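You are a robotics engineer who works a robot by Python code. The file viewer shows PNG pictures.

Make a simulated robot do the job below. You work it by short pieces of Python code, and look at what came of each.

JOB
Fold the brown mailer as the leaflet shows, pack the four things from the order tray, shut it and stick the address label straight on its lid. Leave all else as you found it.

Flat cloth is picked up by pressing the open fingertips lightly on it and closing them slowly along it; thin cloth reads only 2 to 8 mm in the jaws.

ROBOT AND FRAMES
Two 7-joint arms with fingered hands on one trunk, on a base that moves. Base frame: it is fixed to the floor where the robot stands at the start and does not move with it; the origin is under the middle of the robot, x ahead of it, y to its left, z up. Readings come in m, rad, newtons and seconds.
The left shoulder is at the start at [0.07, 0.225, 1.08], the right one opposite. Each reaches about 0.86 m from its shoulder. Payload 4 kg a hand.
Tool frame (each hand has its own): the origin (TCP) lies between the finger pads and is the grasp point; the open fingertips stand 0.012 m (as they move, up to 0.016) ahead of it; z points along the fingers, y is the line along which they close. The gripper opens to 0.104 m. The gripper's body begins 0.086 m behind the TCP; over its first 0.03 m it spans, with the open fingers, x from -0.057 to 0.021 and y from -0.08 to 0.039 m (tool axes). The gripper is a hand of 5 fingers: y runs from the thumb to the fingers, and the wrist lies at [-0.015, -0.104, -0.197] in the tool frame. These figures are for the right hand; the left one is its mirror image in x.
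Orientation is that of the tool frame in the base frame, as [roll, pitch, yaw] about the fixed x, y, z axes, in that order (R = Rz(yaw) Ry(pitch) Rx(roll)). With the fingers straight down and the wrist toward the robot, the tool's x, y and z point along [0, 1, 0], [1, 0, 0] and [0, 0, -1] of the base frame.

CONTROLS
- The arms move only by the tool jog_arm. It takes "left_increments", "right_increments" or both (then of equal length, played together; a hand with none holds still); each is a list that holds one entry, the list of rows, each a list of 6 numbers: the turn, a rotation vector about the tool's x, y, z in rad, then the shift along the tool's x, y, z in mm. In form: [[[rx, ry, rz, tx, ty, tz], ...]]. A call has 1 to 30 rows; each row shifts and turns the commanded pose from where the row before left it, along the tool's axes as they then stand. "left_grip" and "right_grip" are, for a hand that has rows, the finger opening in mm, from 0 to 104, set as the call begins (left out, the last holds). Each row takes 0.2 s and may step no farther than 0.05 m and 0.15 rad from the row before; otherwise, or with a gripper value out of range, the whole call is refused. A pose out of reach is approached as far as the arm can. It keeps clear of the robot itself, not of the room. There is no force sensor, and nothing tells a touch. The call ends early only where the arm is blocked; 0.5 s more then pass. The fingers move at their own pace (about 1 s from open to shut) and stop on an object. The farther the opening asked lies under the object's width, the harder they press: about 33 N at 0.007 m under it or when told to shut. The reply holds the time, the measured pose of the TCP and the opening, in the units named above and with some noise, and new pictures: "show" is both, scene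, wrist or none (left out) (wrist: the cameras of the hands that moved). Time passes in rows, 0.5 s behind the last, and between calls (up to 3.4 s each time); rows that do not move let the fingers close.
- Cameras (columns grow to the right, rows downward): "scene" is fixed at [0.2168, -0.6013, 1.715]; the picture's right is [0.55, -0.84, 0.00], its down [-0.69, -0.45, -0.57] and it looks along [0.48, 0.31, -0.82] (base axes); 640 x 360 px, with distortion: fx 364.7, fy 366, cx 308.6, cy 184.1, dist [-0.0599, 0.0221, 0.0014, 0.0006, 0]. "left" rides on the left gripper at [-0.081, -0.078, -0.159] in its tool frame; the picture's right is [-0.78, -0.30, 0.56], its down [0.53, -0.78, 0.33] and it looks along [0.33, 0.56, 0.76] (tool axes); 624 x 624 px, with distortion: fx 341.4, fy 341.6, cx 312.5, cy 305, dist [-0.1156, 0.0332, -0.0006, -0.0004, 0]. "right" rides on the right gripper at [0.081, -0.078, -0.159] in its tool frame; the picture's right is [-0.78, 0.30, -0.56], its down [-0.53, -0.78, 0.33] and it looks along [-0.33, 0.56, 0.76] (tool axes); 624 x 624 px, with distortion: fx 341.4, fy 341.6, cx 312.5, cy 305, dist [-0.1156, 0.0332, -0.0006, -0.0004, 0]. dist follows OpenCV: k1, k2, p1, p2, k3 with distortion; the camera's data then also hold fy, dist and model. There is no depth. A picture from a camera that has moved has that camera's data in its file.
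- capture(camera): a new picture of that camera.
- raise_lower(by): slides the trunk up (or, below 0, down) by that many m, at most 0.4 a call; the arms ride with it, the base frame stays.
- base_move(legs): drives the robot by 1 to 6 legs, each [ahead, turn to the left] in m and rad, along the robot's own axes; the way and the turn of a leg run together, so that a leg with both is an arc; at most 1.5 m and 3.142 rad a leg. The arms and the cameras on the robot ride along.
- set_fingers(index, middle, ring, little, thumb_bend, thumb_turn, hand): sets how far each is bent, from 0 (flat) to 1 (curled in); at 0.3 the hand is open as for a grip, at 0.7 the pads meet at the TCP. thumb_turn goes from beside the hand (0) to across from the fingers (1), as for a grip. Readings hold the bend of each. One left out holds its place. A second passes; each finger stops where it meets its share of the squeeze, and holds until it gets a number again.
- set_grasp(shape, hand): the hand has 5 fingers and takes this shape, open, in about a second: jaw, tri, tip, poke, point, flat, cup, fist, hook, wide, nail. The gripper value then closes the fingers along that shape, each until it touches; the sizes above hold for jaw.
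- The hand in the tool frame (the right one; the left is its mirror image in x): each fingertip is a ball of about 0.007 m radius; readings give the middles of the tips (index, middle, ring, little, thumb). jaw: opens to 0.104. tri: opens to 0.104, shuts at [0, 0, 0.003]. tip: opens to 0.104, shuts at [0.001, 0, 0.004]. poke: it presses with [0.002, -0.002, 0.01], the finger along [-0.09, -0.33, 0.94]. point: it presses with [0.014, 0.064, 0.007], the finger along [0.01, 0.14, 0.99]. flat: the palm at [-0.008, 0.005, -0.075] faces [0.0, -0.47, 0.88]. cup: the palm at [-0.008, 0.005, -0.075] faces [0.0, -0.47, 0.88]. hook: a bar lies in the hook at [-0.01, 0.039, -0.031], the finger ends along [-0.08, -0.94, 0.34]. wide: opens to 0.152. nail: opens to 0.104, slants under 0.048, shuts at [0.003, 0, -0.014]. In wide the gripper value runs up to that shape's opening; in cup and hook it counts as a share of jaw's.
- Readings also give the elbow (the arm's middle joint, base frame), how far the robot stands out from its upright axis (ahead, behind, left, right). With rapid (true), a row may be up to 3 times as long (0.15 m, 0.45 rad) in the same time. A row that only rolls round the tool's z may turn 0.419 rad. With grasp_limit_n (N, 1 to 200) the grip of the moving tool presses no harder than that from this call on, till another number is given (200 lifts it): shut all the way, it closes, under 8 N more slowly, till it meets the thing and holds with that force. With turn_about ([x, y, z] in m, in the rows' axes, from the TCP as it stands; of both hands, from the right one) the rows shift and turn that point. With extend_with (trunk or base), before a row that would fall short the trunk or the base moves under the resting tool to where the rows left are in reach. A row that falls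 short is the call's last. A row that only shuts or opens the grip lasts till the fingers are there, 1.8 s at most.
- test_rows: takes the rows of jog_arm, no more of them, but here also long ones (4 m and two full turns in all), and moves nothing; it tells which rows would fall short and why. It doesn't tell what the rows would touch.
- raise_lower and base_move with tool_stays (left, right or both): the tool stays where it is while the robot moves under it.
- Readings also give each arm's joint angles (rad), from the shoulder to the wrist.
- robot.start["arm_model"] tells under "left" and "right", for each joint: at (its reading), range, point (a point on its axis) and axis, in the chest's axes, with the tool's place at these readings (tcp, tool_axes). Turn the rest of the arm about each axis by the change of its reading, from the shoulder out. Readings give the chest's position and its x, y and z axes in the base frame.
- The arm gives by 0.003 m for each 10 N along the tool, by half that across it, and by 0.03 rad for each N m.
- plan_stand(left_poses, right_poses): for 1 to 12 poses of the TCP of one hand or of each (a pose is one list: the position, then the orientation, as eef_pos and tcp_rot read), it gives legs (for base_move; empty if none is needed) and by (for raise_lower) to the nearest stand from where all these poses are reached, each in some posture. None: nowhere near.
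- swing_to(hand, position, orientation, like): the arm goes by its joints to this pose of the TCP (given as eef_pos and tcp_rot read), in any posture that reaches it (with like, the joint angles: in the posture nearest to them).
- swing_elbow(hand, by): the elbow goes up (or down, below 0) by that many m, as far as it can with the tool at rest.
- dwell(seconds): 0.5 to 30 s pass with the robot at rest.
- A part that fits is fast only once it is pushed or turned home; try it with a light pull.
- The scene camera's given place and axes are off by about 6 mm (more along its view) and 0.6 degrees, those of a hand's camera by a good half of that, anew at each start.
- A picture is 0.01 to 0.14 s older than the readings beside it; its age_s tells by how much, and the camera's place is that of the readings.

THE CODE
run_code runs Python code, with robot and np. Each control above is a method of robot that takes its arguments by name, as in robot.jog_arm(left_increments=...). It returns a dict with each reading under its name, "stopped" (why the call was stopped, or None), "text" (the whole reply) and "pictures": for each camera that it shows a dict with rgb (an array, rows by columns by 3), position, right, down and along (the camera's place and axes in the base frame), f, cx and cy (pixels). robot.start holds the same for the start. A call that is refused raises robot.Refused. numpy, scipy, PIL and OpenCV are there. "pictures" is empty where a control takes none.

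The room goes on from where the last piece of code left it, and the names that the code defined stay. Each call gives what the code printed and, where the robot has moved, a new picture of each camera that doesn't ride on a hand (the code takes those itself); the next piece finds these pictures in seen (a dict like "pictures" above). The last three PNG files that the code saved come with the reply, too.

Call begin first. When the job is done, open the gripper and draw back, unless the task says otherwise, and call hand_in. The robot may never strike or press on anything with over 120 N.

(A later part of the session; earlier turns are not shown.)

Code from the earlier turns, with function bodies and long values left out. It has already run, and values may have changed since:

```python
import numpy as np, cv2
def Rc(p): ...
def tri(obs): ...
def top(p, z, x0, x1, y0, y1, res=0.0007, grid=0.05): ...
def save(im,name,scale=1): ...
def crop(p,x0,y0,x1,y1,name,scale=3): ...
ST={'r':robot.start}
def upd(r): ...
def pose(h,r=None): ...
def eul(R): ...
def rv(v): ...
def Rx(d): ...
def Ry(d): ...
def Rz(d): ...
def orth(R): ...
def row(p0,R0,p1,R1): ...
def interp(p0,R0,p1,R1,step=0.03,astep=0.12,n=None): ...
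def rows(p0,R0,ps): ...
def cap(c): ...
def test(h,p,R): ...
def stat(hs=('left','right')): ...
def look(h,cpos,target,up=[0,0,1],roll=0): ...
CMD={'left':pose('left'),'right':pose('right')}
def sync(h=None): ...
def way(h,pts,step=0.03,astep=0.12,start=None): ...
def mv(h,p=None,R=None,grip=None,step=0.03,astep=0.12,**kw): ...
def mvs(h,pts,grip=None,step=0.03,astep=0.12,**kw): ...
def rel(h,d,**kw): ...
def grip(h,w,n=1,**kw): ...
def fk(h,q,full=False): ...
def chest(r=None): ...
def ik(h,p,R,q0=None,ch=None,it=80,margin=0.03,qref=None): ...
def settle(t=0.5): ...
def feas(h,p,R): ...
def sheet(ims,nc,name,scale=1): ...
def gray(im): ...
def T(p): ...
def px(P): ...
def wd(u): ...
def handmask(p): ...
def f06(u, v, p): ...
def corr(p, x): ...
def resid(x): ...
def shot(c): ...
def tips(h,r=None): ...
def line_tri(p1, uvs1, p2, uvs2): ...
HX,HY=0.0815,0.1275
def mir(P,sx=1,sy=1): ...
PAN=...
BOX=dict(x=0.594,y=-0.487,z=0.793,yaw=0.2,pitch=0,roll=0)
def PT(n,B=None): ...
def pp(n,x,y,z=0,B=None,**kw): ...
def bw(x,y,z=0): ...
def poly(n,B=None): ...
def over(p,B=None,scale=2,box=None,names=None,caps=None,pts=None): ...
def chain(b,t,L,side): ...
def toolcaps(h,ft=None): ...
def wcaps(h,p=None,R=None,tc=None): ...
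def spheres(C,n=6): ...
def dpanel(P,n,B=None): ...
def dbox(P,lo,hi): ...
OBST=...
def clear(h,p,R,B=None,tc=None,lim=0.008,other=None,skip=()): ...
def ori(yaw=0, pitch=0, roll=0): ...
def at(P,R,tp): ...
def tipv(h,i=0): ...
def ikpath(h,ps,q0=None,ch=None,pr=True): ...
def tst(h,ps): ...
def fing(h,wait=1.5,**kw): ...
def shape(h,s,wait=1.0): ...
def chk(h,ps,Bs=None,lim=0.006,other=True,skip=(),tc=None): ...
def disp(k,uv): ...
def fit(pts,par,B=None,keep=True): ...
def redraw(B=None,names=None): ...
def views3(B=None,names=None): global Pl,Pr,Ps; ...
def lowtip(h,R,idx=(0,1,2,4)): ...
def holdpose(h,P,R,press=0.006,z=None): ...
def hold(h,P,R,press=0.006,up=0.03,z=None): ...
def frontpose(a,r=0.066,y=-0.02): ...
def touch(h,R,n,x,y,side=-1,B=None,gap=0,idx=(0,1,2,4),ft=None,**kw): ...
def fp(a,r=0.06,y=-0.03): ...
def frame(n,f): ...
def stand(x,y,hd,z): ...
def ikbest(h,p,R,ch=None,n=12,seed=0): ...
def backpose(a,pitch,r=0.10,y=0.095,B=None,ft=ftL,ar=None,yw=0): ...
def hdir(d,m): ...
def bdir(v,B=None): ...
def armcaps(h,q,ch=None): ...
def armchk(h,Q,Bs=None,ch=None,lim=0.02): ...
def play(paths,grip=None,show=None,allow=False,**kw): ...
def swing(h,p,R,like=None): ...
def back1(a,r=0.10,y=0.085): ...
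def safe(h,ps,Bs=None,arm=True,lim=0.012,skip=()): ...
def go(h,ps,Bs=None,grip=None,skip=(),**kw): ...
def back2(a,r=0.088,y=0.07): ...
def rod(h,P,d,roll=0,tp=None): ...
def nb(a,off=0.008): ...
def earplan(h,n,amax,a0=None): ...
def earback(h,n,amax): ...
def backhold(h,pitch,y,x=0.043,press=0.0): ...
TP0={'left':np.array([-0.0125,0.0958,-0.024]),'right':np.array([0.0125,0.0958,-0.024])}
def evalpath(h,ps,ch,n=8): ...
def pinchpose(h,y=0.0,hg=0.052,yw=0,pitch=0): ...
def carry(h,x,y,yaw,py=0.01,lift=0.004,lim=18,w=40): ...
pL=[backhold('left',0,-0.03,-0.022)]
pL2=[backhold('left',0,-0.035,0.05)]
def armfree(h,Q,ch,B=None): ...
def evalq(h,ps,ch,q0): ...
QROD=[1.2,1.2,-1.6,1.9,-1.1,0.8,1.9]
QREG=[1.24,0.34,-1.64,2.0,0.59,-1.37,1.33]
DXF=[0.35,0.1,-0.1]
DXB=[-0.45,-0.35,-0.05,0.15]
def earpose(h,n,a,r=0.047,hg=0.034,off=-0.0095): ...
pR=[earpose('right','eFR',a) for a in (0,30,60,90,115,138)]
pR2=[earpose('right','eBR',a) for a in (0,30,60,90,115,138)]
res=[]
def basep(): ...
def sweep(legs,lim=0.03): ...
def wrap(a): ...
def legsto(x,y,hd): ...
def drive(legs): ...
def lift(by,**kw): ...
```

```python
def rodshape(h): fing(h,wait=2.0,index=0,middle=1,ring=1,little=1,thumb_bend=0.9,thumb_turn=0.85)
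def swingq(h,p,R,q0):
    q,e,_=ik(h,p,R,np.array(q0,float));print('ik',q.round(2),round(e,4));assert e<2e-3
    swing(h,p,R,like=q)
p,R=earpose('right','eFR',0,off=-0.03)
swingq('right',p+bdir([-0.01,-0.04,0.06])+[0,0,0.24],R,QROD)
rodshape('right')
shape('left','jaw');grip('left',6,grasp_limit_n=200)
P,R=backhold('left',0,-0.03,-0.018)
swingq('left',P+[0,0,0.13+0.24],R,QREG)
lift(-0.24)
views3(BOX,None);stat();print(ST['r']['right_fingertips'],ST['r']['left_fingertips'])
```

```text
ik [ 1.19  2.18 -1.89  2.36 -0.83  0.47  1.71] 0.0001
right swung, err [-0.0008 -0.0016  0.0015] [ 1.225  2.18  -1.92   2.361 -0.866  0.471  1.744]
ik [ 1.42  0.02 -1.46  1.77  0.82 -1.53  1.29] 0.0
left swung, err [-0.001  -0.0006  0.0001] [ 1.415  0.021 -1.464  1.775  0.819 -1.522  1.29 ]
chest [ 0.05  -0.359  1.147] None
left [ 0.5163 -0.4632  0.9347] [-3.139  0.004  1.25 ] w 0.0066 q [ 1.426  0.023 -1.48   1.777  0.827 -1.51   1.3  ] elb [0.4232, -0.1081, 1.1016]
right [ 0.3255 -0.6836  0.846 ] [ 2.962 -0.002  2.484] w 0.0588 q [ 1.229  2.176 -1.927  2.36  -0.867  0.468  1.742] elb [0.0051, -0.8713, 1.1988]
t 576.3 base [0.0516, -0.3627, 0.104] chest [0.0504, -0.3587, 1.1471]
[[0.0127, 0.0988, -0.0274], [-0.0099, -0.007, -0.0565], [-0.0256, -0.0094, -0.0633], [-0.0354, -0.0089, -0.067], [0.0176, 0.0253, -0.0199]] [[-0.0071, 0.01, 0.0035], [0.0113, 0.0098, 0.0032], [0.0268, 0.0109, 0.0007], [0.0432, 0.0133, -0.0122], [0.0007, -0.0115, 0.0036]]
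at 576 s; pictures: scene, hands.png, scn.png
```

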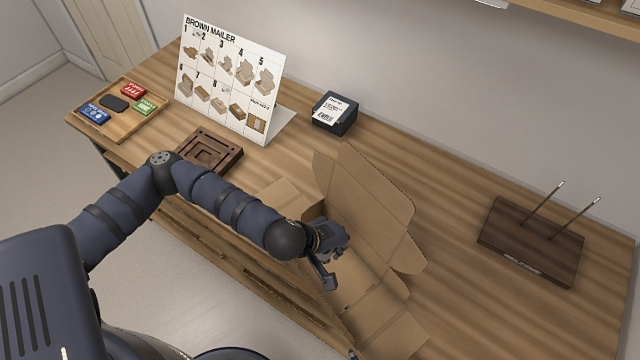

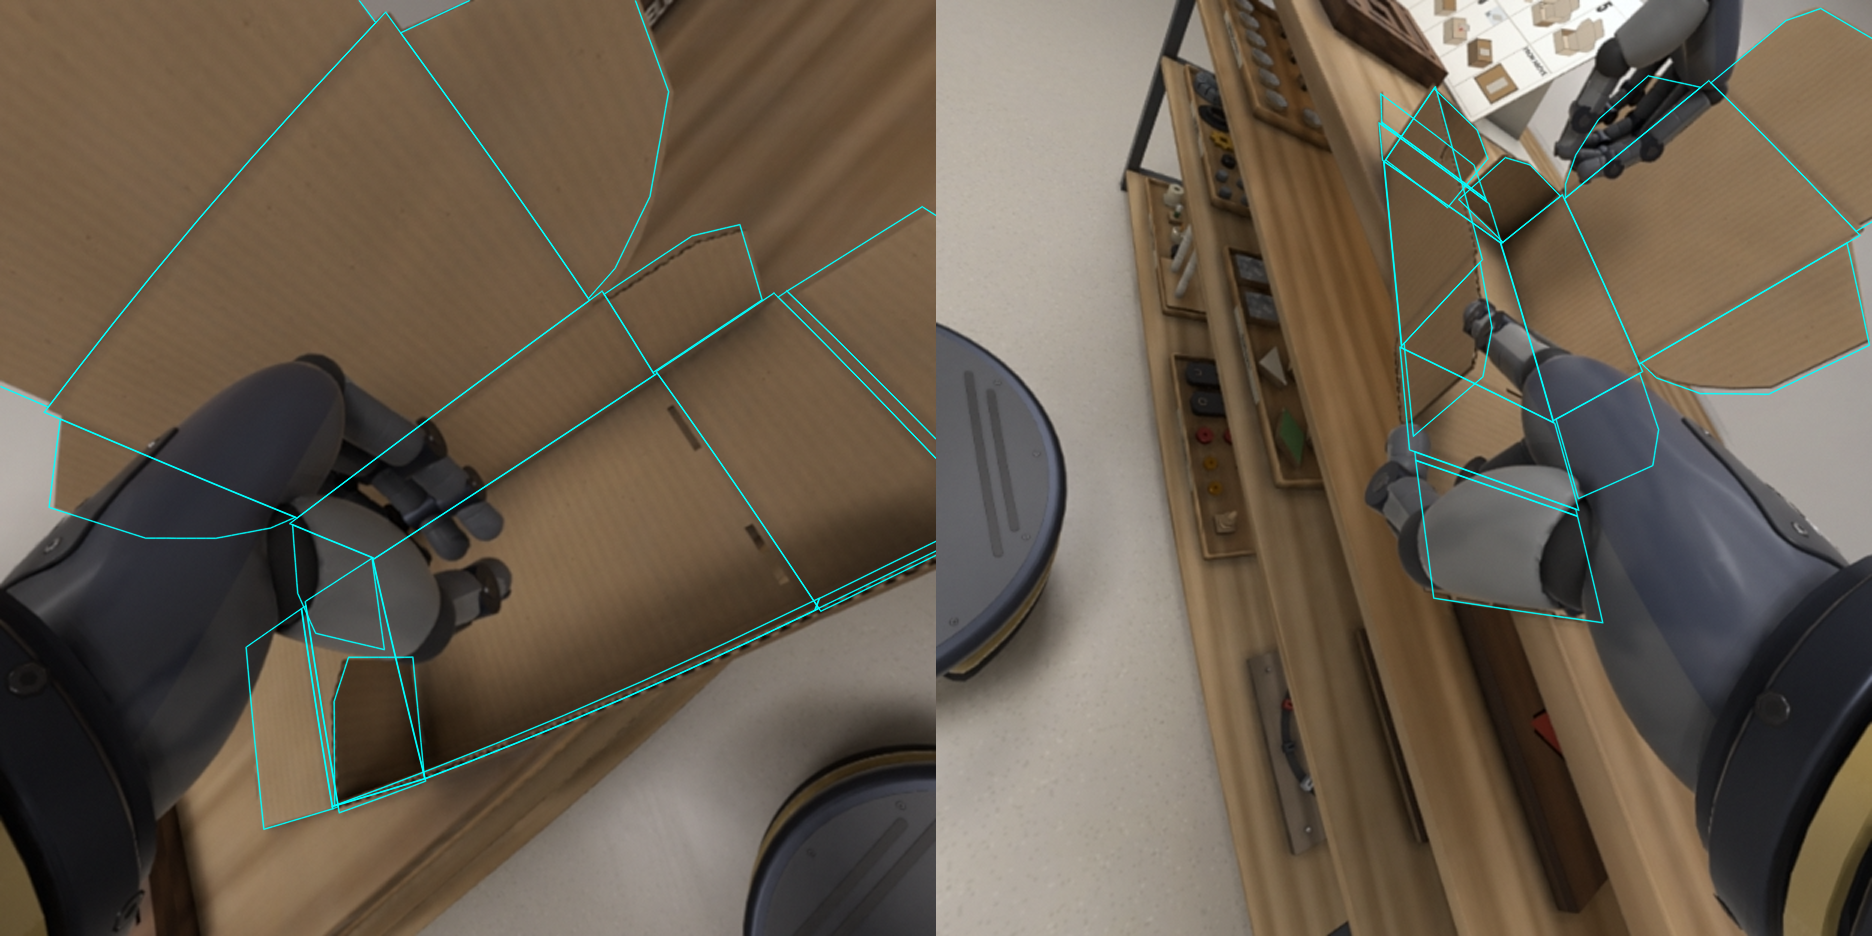

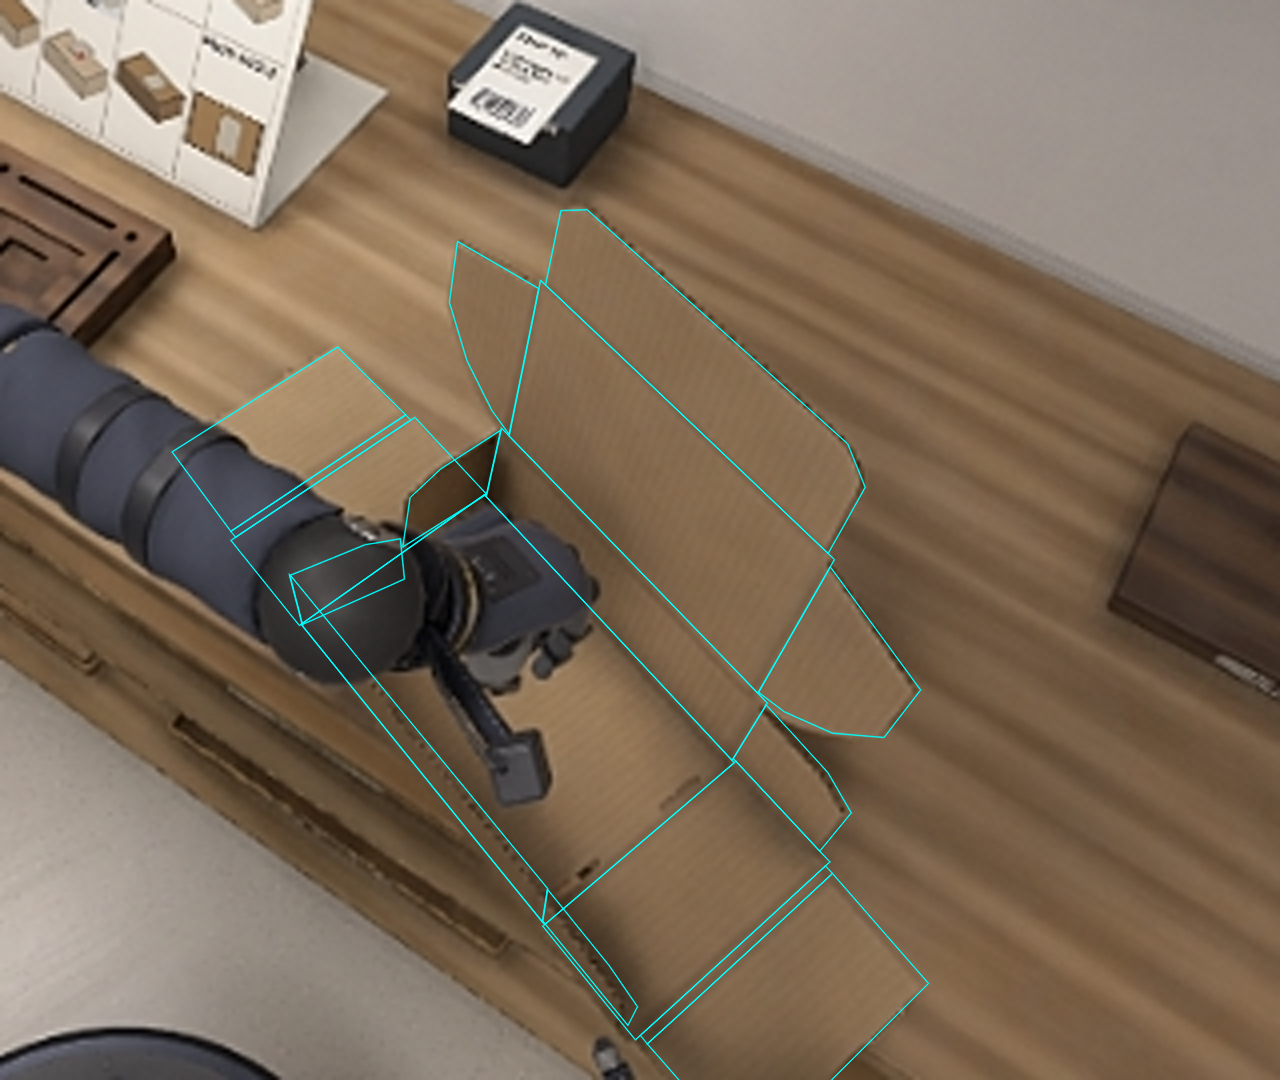

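```python
BOX['front']=85.5
P0,R=backhold('left',0,-0.03,-0.016,-0.006);P1,_=backhold('left',0,-0.03,-0.030,-0.005);P2,_=backhold('left',0,-0.03,-0.030,0.009)
ps=way('left',[P0+[0,0,0.05],P0,P1],step=0.015);ps+=way('left',[P2],start=ps[-1],step=0.004)
go('left',ps)
print(tips('left'))
ps=way('right',[earpose('right','eFR',0,off=-0.03)],step=0.02);Bs=[BOX]*len(ps)
angs=list(np.arange(0,64,7))
ps+=way('right',[earpose('right','eFR',0)],start=ps[-1],step=0.008);Bs=[BOX]*len(ps)
ps+=[earpose('right','eFR',a) for a in angs];Bs+=[dict(BOX,eFR=a) for a in angs]
go('right',ps,Bs);BOX['eFR']=angs[-1]
views3(BOX,None);print(tipv('right'))
```

```text
left near: {'floor': ('t2', -8, 13), 'table': ('t2', -7, 13), 'front': ('t0', -1, 13)}
left every row is in reach
left at [ 0.5072 -0.4621  0.8043] err mm [ 1.  -2.8  8.2] deg [-0.2 -0.2 -0.1] w 0.0061
[[ 0.5144 -0.472   0.8009]
 [ 0.5201 -0.4545  0.801 ]
 [ 0.526  -0.4401  0.8035]
 [ 0.5335 -0.4253  0.8163]
 [ 0.4966 -0.4575  0.8021]]
right near: {'eFR': ('f02', -1, 13), 'iR': ('t2', 12, 13)}
right every row is in reach
[ 0.0174  0.1014 -0.0308]
at 585 s; pictures: scene, hands.png, scn.png
```

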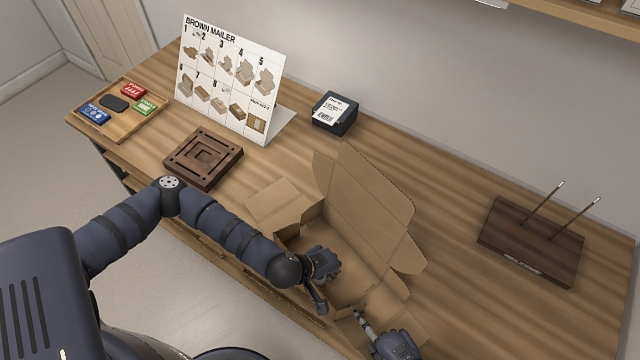

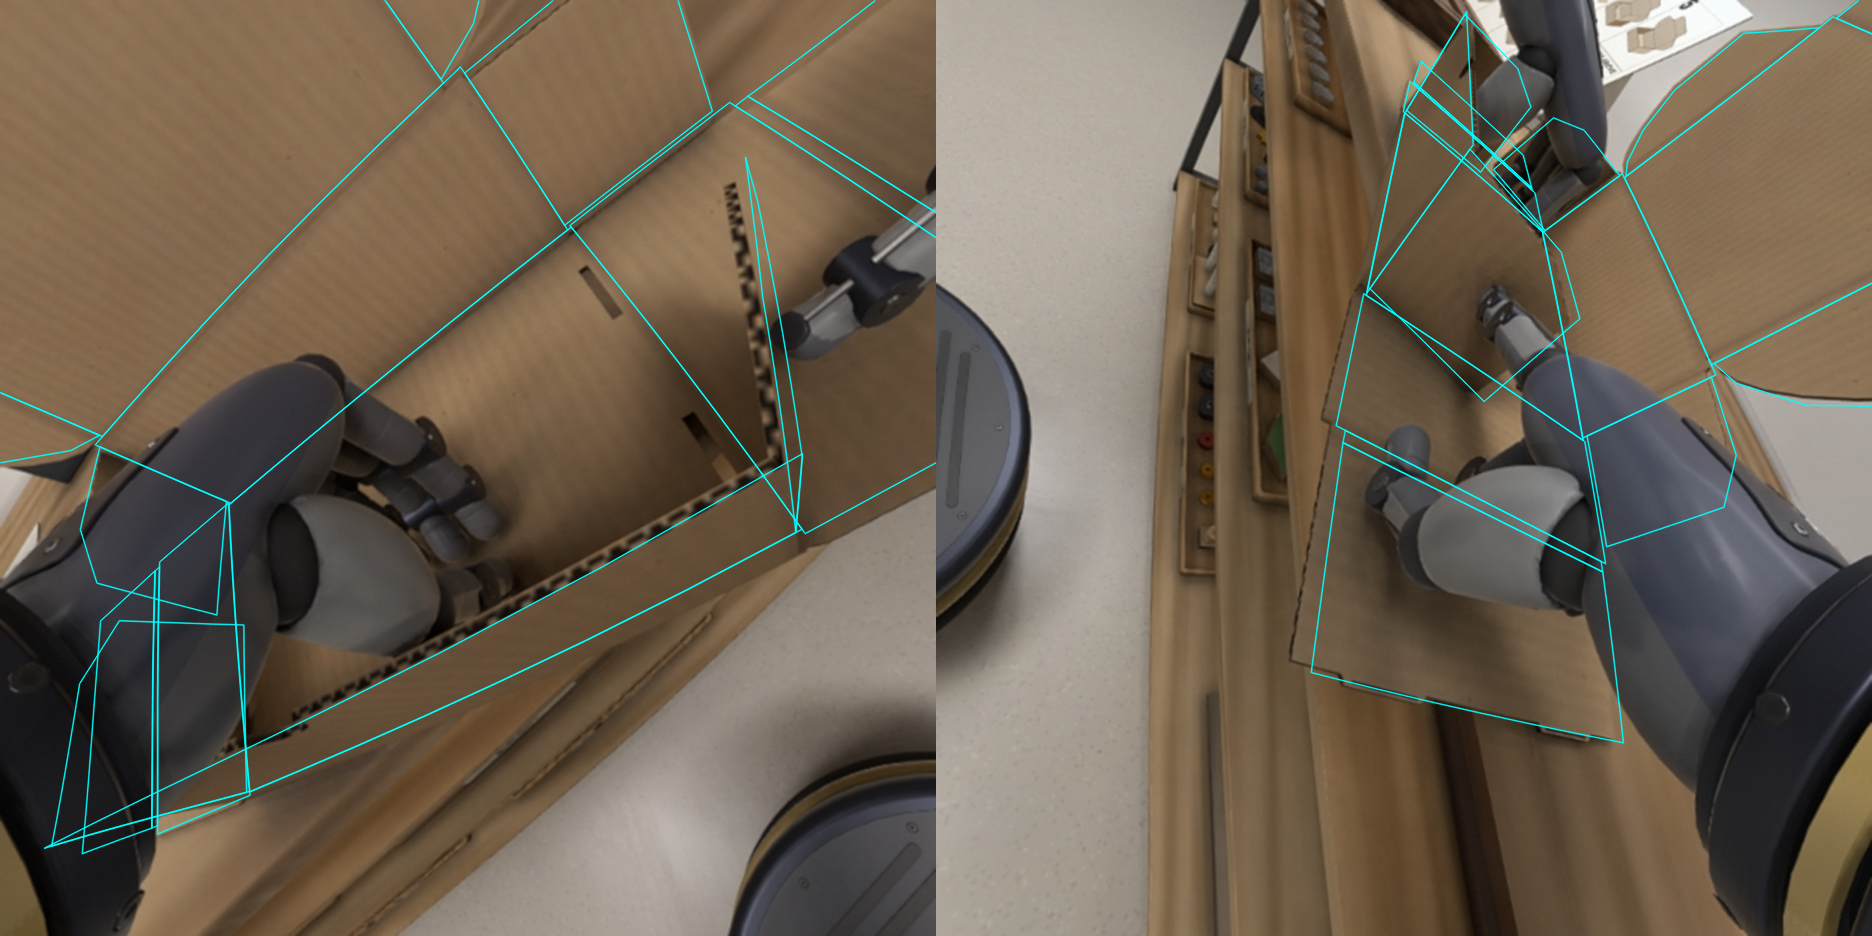

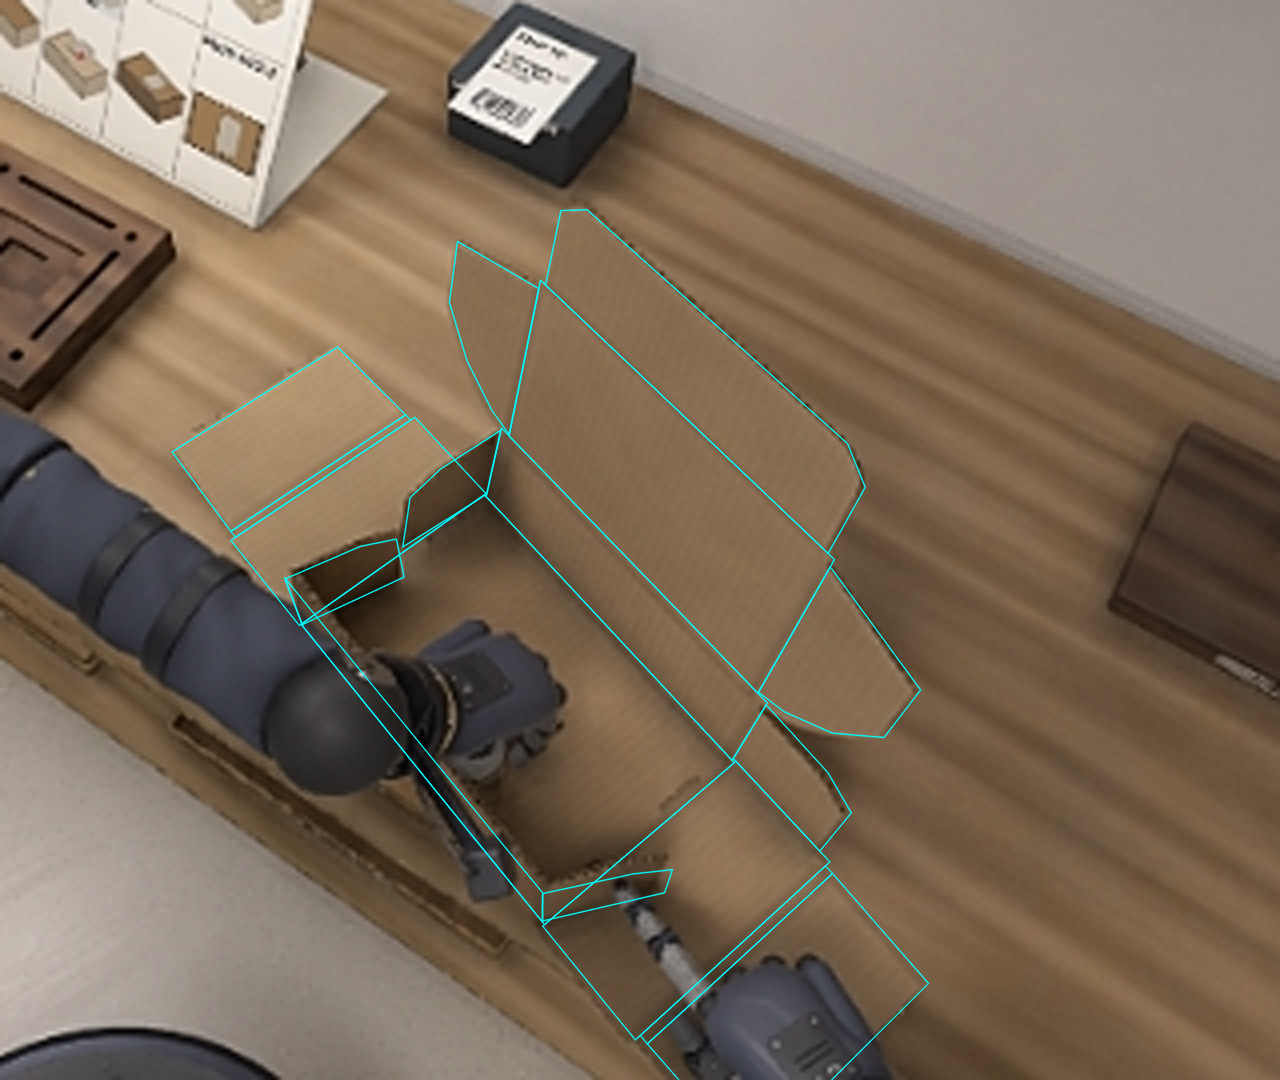

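```python
BOX['front']=87
angs=list(np.arange(70,136,7))
go('right',[earpose('right','eFR',a) for a in angs],[dict(BOX,eFR=a) for a in angs]);BOX['eFR']=133
P1_=shot('left')
ps=earback('right','eFR',133);BOX['eFR']=92
go('right',ps)
views3(BOX,None);save(P1_['rgb'],'a.png',1)
```

```text
right near: {'eFR': ('f02', -5, 7)}
right every row is in reach
right near: {'eFR': ('f01', -10, 0)}
right every row is in reach
at 590 s; pictures: scene, hands.png, scn.png, a.png
```

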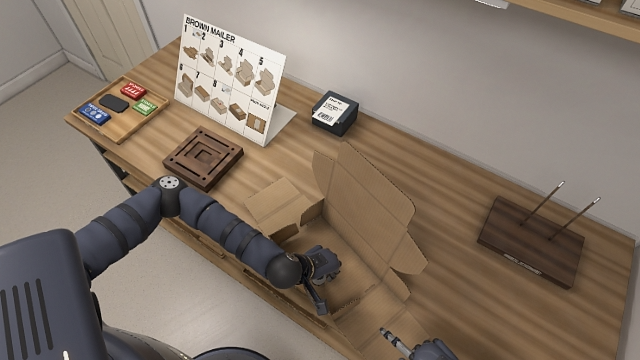

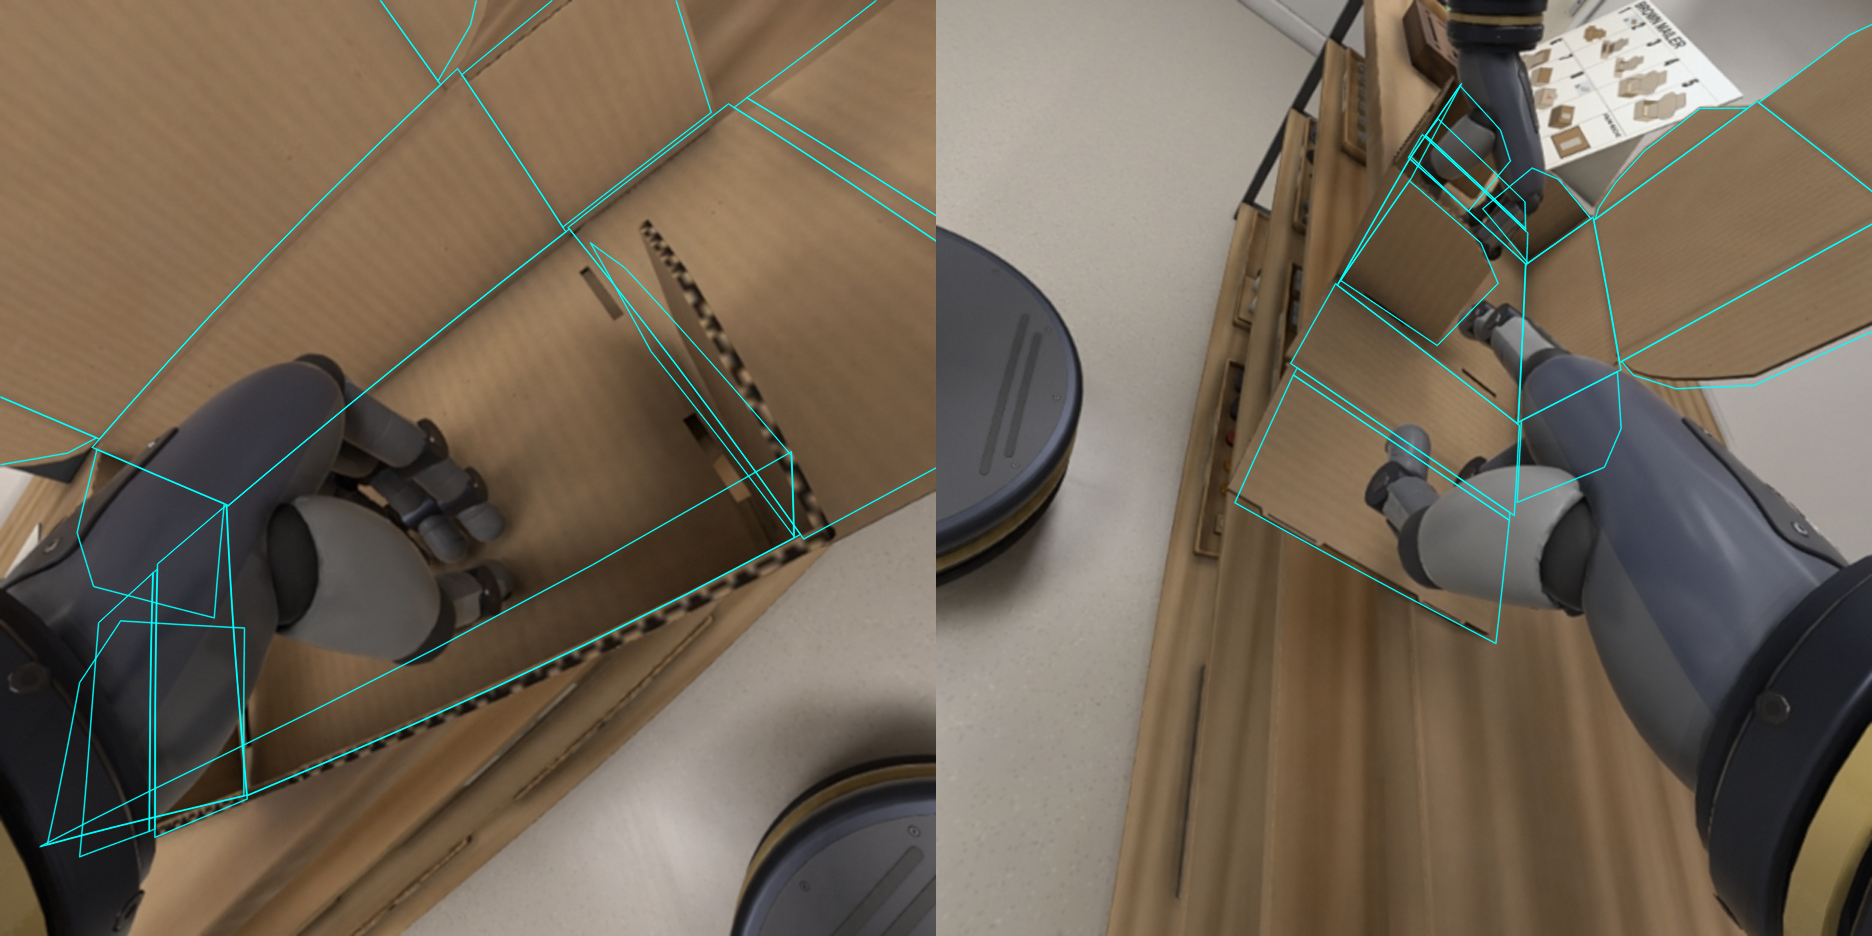

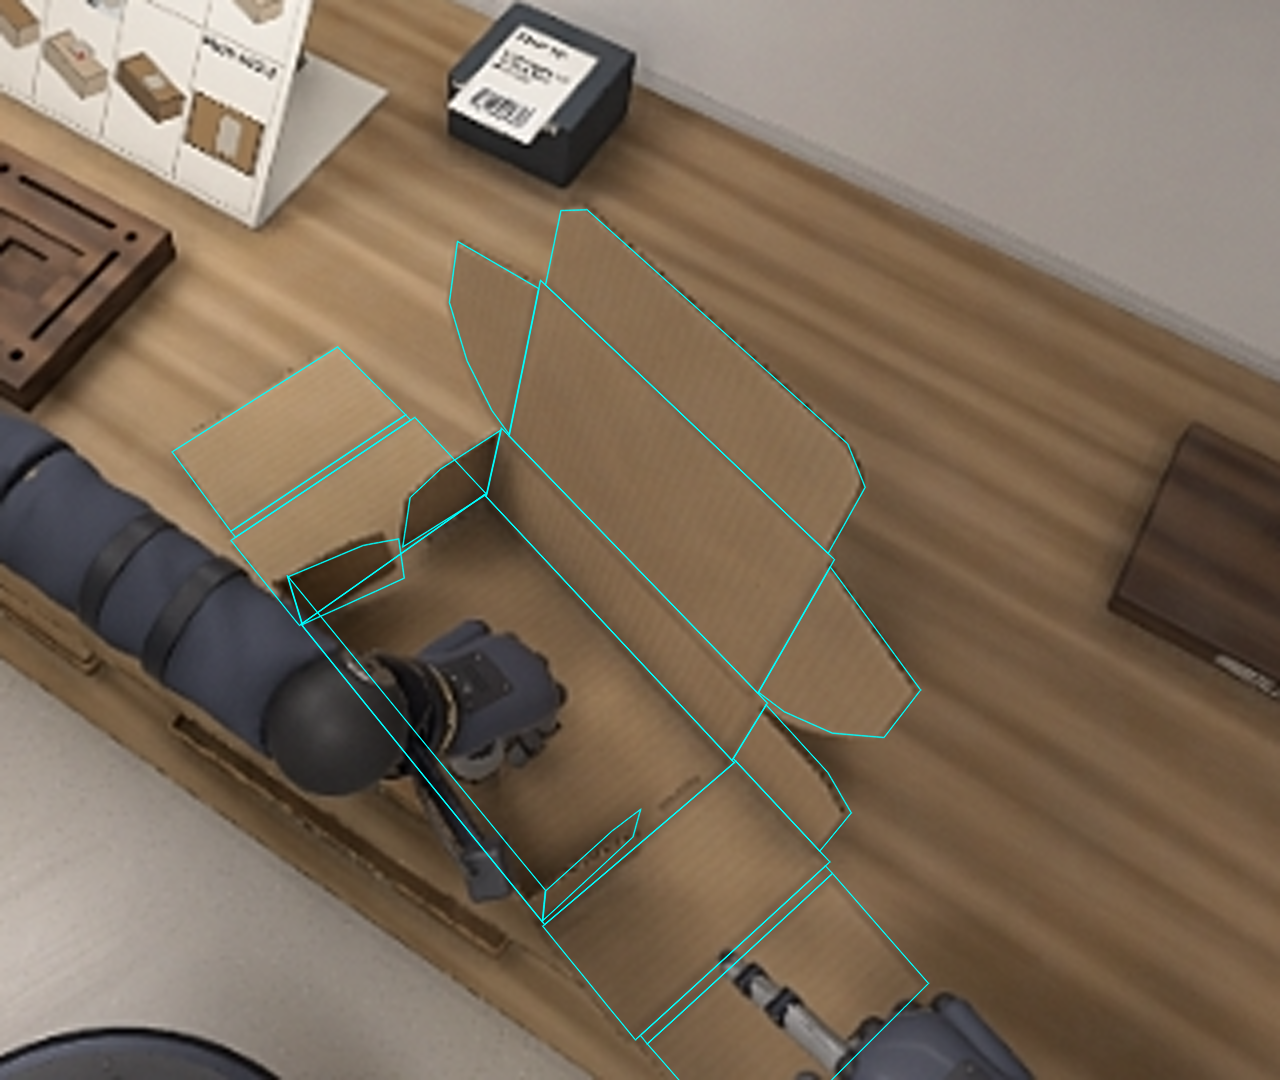

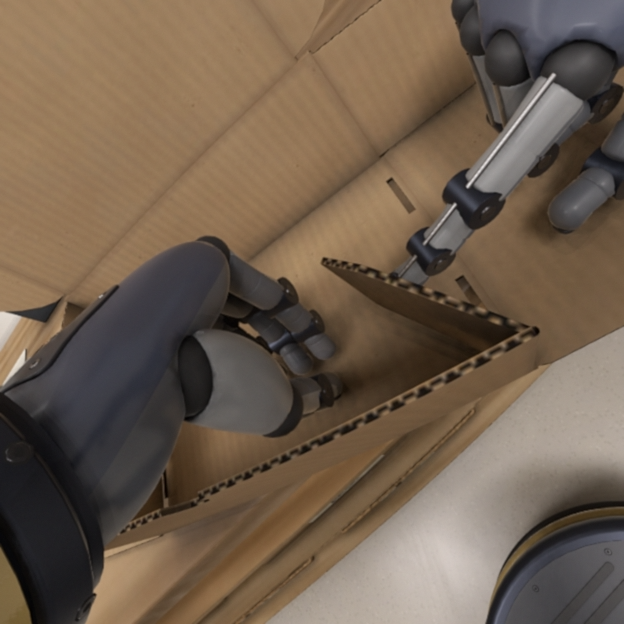

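```python
BOX.update(front=77,eFR=89,back=81.5,x=BOX['x']-0.0015)
P0,R=backhold('left',0,-0.03,-0.030,-0.008);P1,R=backhold('left',2,-0.035,0.048,-0.006);P2,_=backhold('left',2,-0.035,0.048,0.009)
ps=way('left',[(P0,CMD['left'][1]),(P1,R)],step=0.012);ps+=way('left',[P2],start=ps[-1],step=0.004)
go('left',ps)
p,R=earpose('right','eBR',0,off=-0.028)
ps=way('right',[(p+bdir([0.0,-0.08,0.03]),R),(p,R)],step=0.02)
ps+=way('right',[earpose('right','eBR',0)],start=ps[-1],step=0.008);Bs=[BOX]*len(ps)
angs=list(np.arange(0,64,7))
ps+=[earpose('right','eBR',a) for a in angs];Bs+=[dict(BOX,eBR=a) for a in angs]
go('right',ps,Bs);BOX['eBR']=angs[-1]
views3(BOX,None);print(tipv('right'))
```

```text
left near: {'floor': ('t2', -8, 12), 'front': ('t0', 8, 0), 'table': ('t2', -7, 12), 'back': ('f10', 4, 12)}
left every row is in reach
left at [ 0.5785 -0.4903  0.8065] err mm [ 1.4 -1.8 10.7] deg [-0.  -0.4 -0.3] w 0.0057
right near: {'table': ('t1', 5, 14), 'eBR': ('f01', 1, 17)}
right every row is in reach
[ 0.0094  0.1008 -0.0301]
at 599 s; pictures: scene, hands.png, scn.png
```

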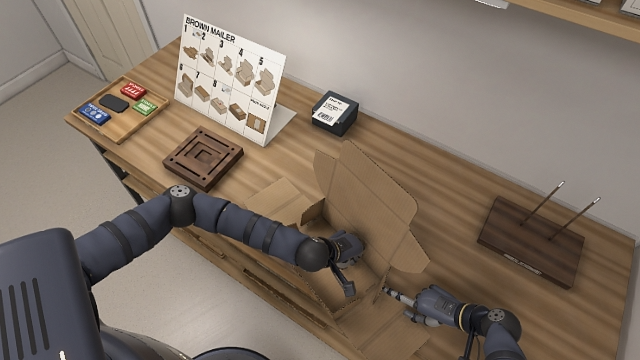

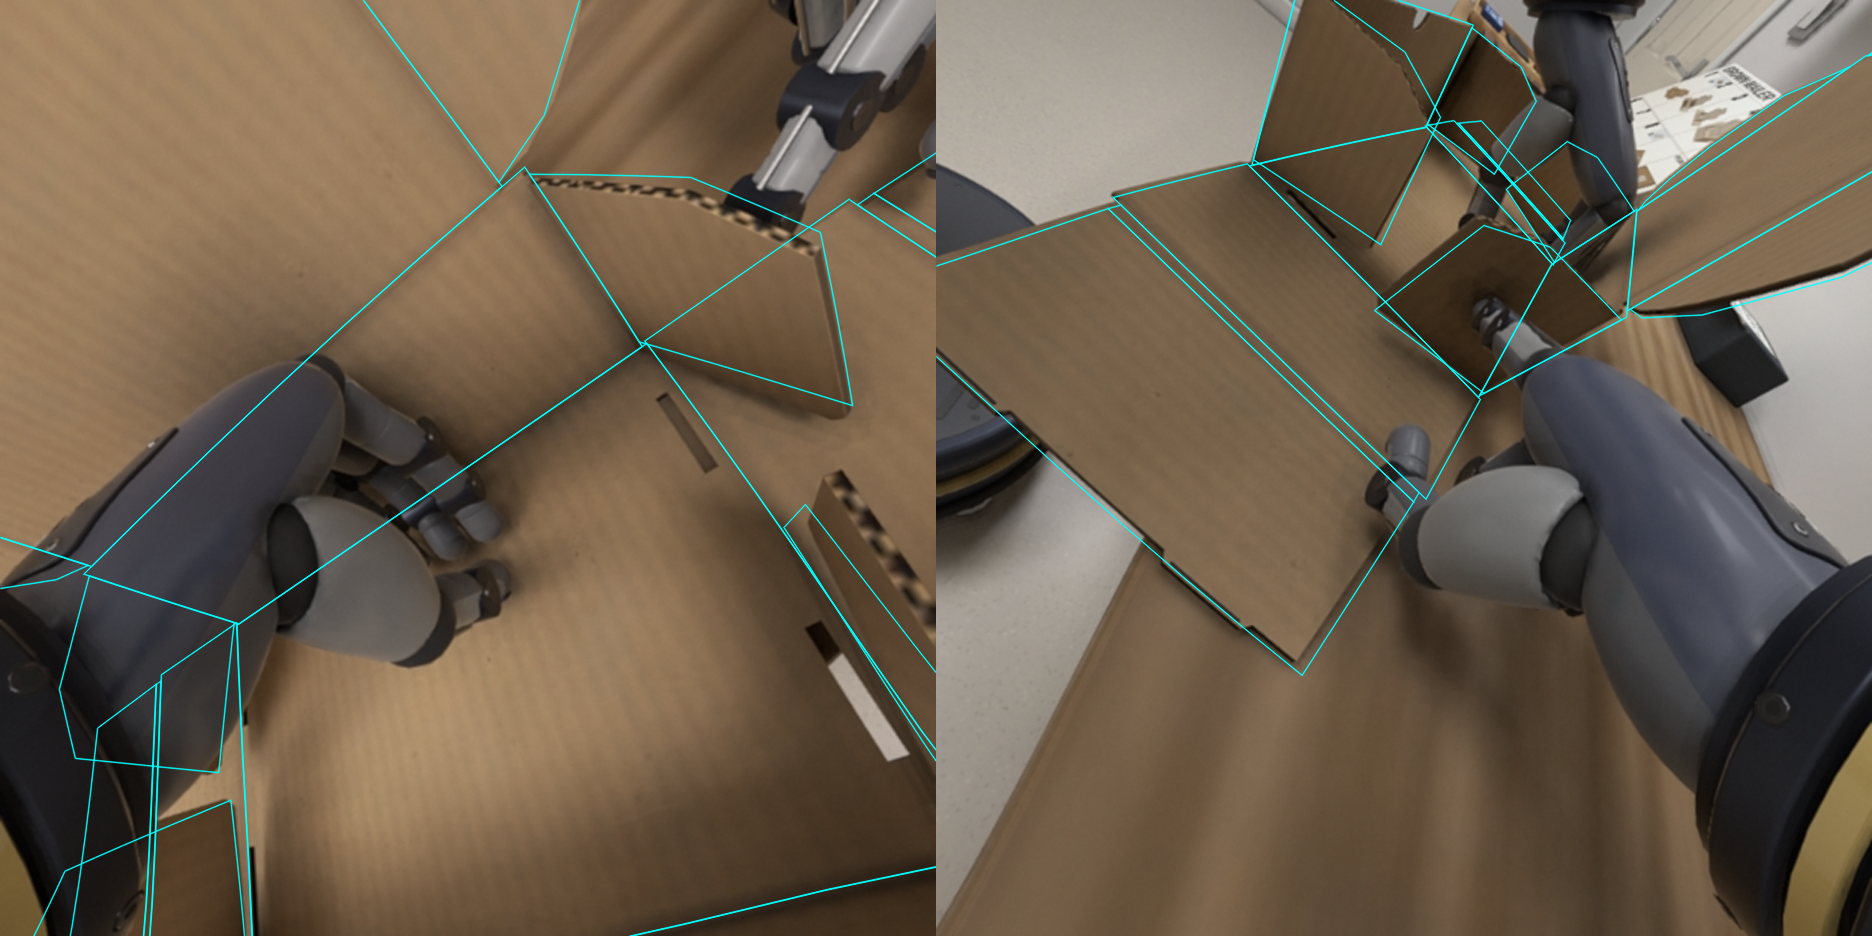

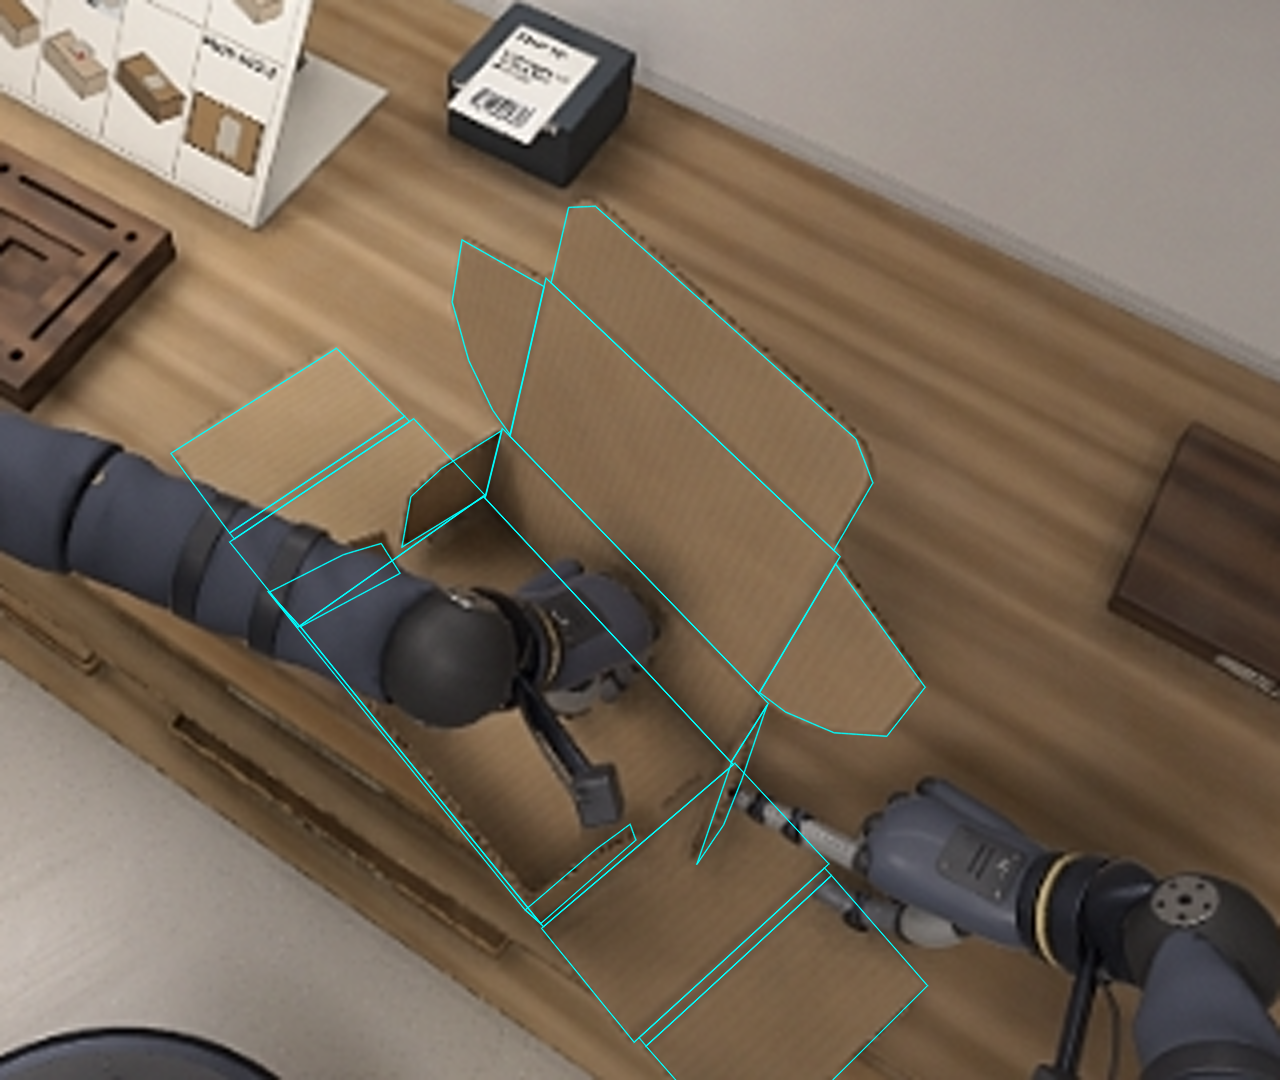

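```python
BOX.update(back=79,front=82,eFR=86)
angs=list(np.arange(70,136,7))
go('right',[earpose('right','eBR',a) for a in angs],[dict(BOX,eBR=a) for a in angs]);BOX['eBR']=133
P1_=shot('left')
ps=earback('right','eBR',133);BOX['eBR']=92
go('right',ps)
p,R=CMD['left']
go('left',way('left',[p+bdir([0,0,0.016]),p+bdir([-0.04,0,0.04]),p+bdir([-0.06,0,0.14])],step=0.015))
views3(BOX,None);save(P1_['rgb'],'a.png',1)
```

```text
right near: {'eBR': ('f02', -3, 2)}
right every row is in reach
right near: {'eBR': ('f01', -10, 1)}
right every row is in reach
left near: {'floor': ('t2', -1, 0), 'back': ('f10', 7, 0), 'table': ('t2', 1, 0)}
left every row is in reach
at 607 s; pictures: scene, hands.png, scn.png, a.png
```

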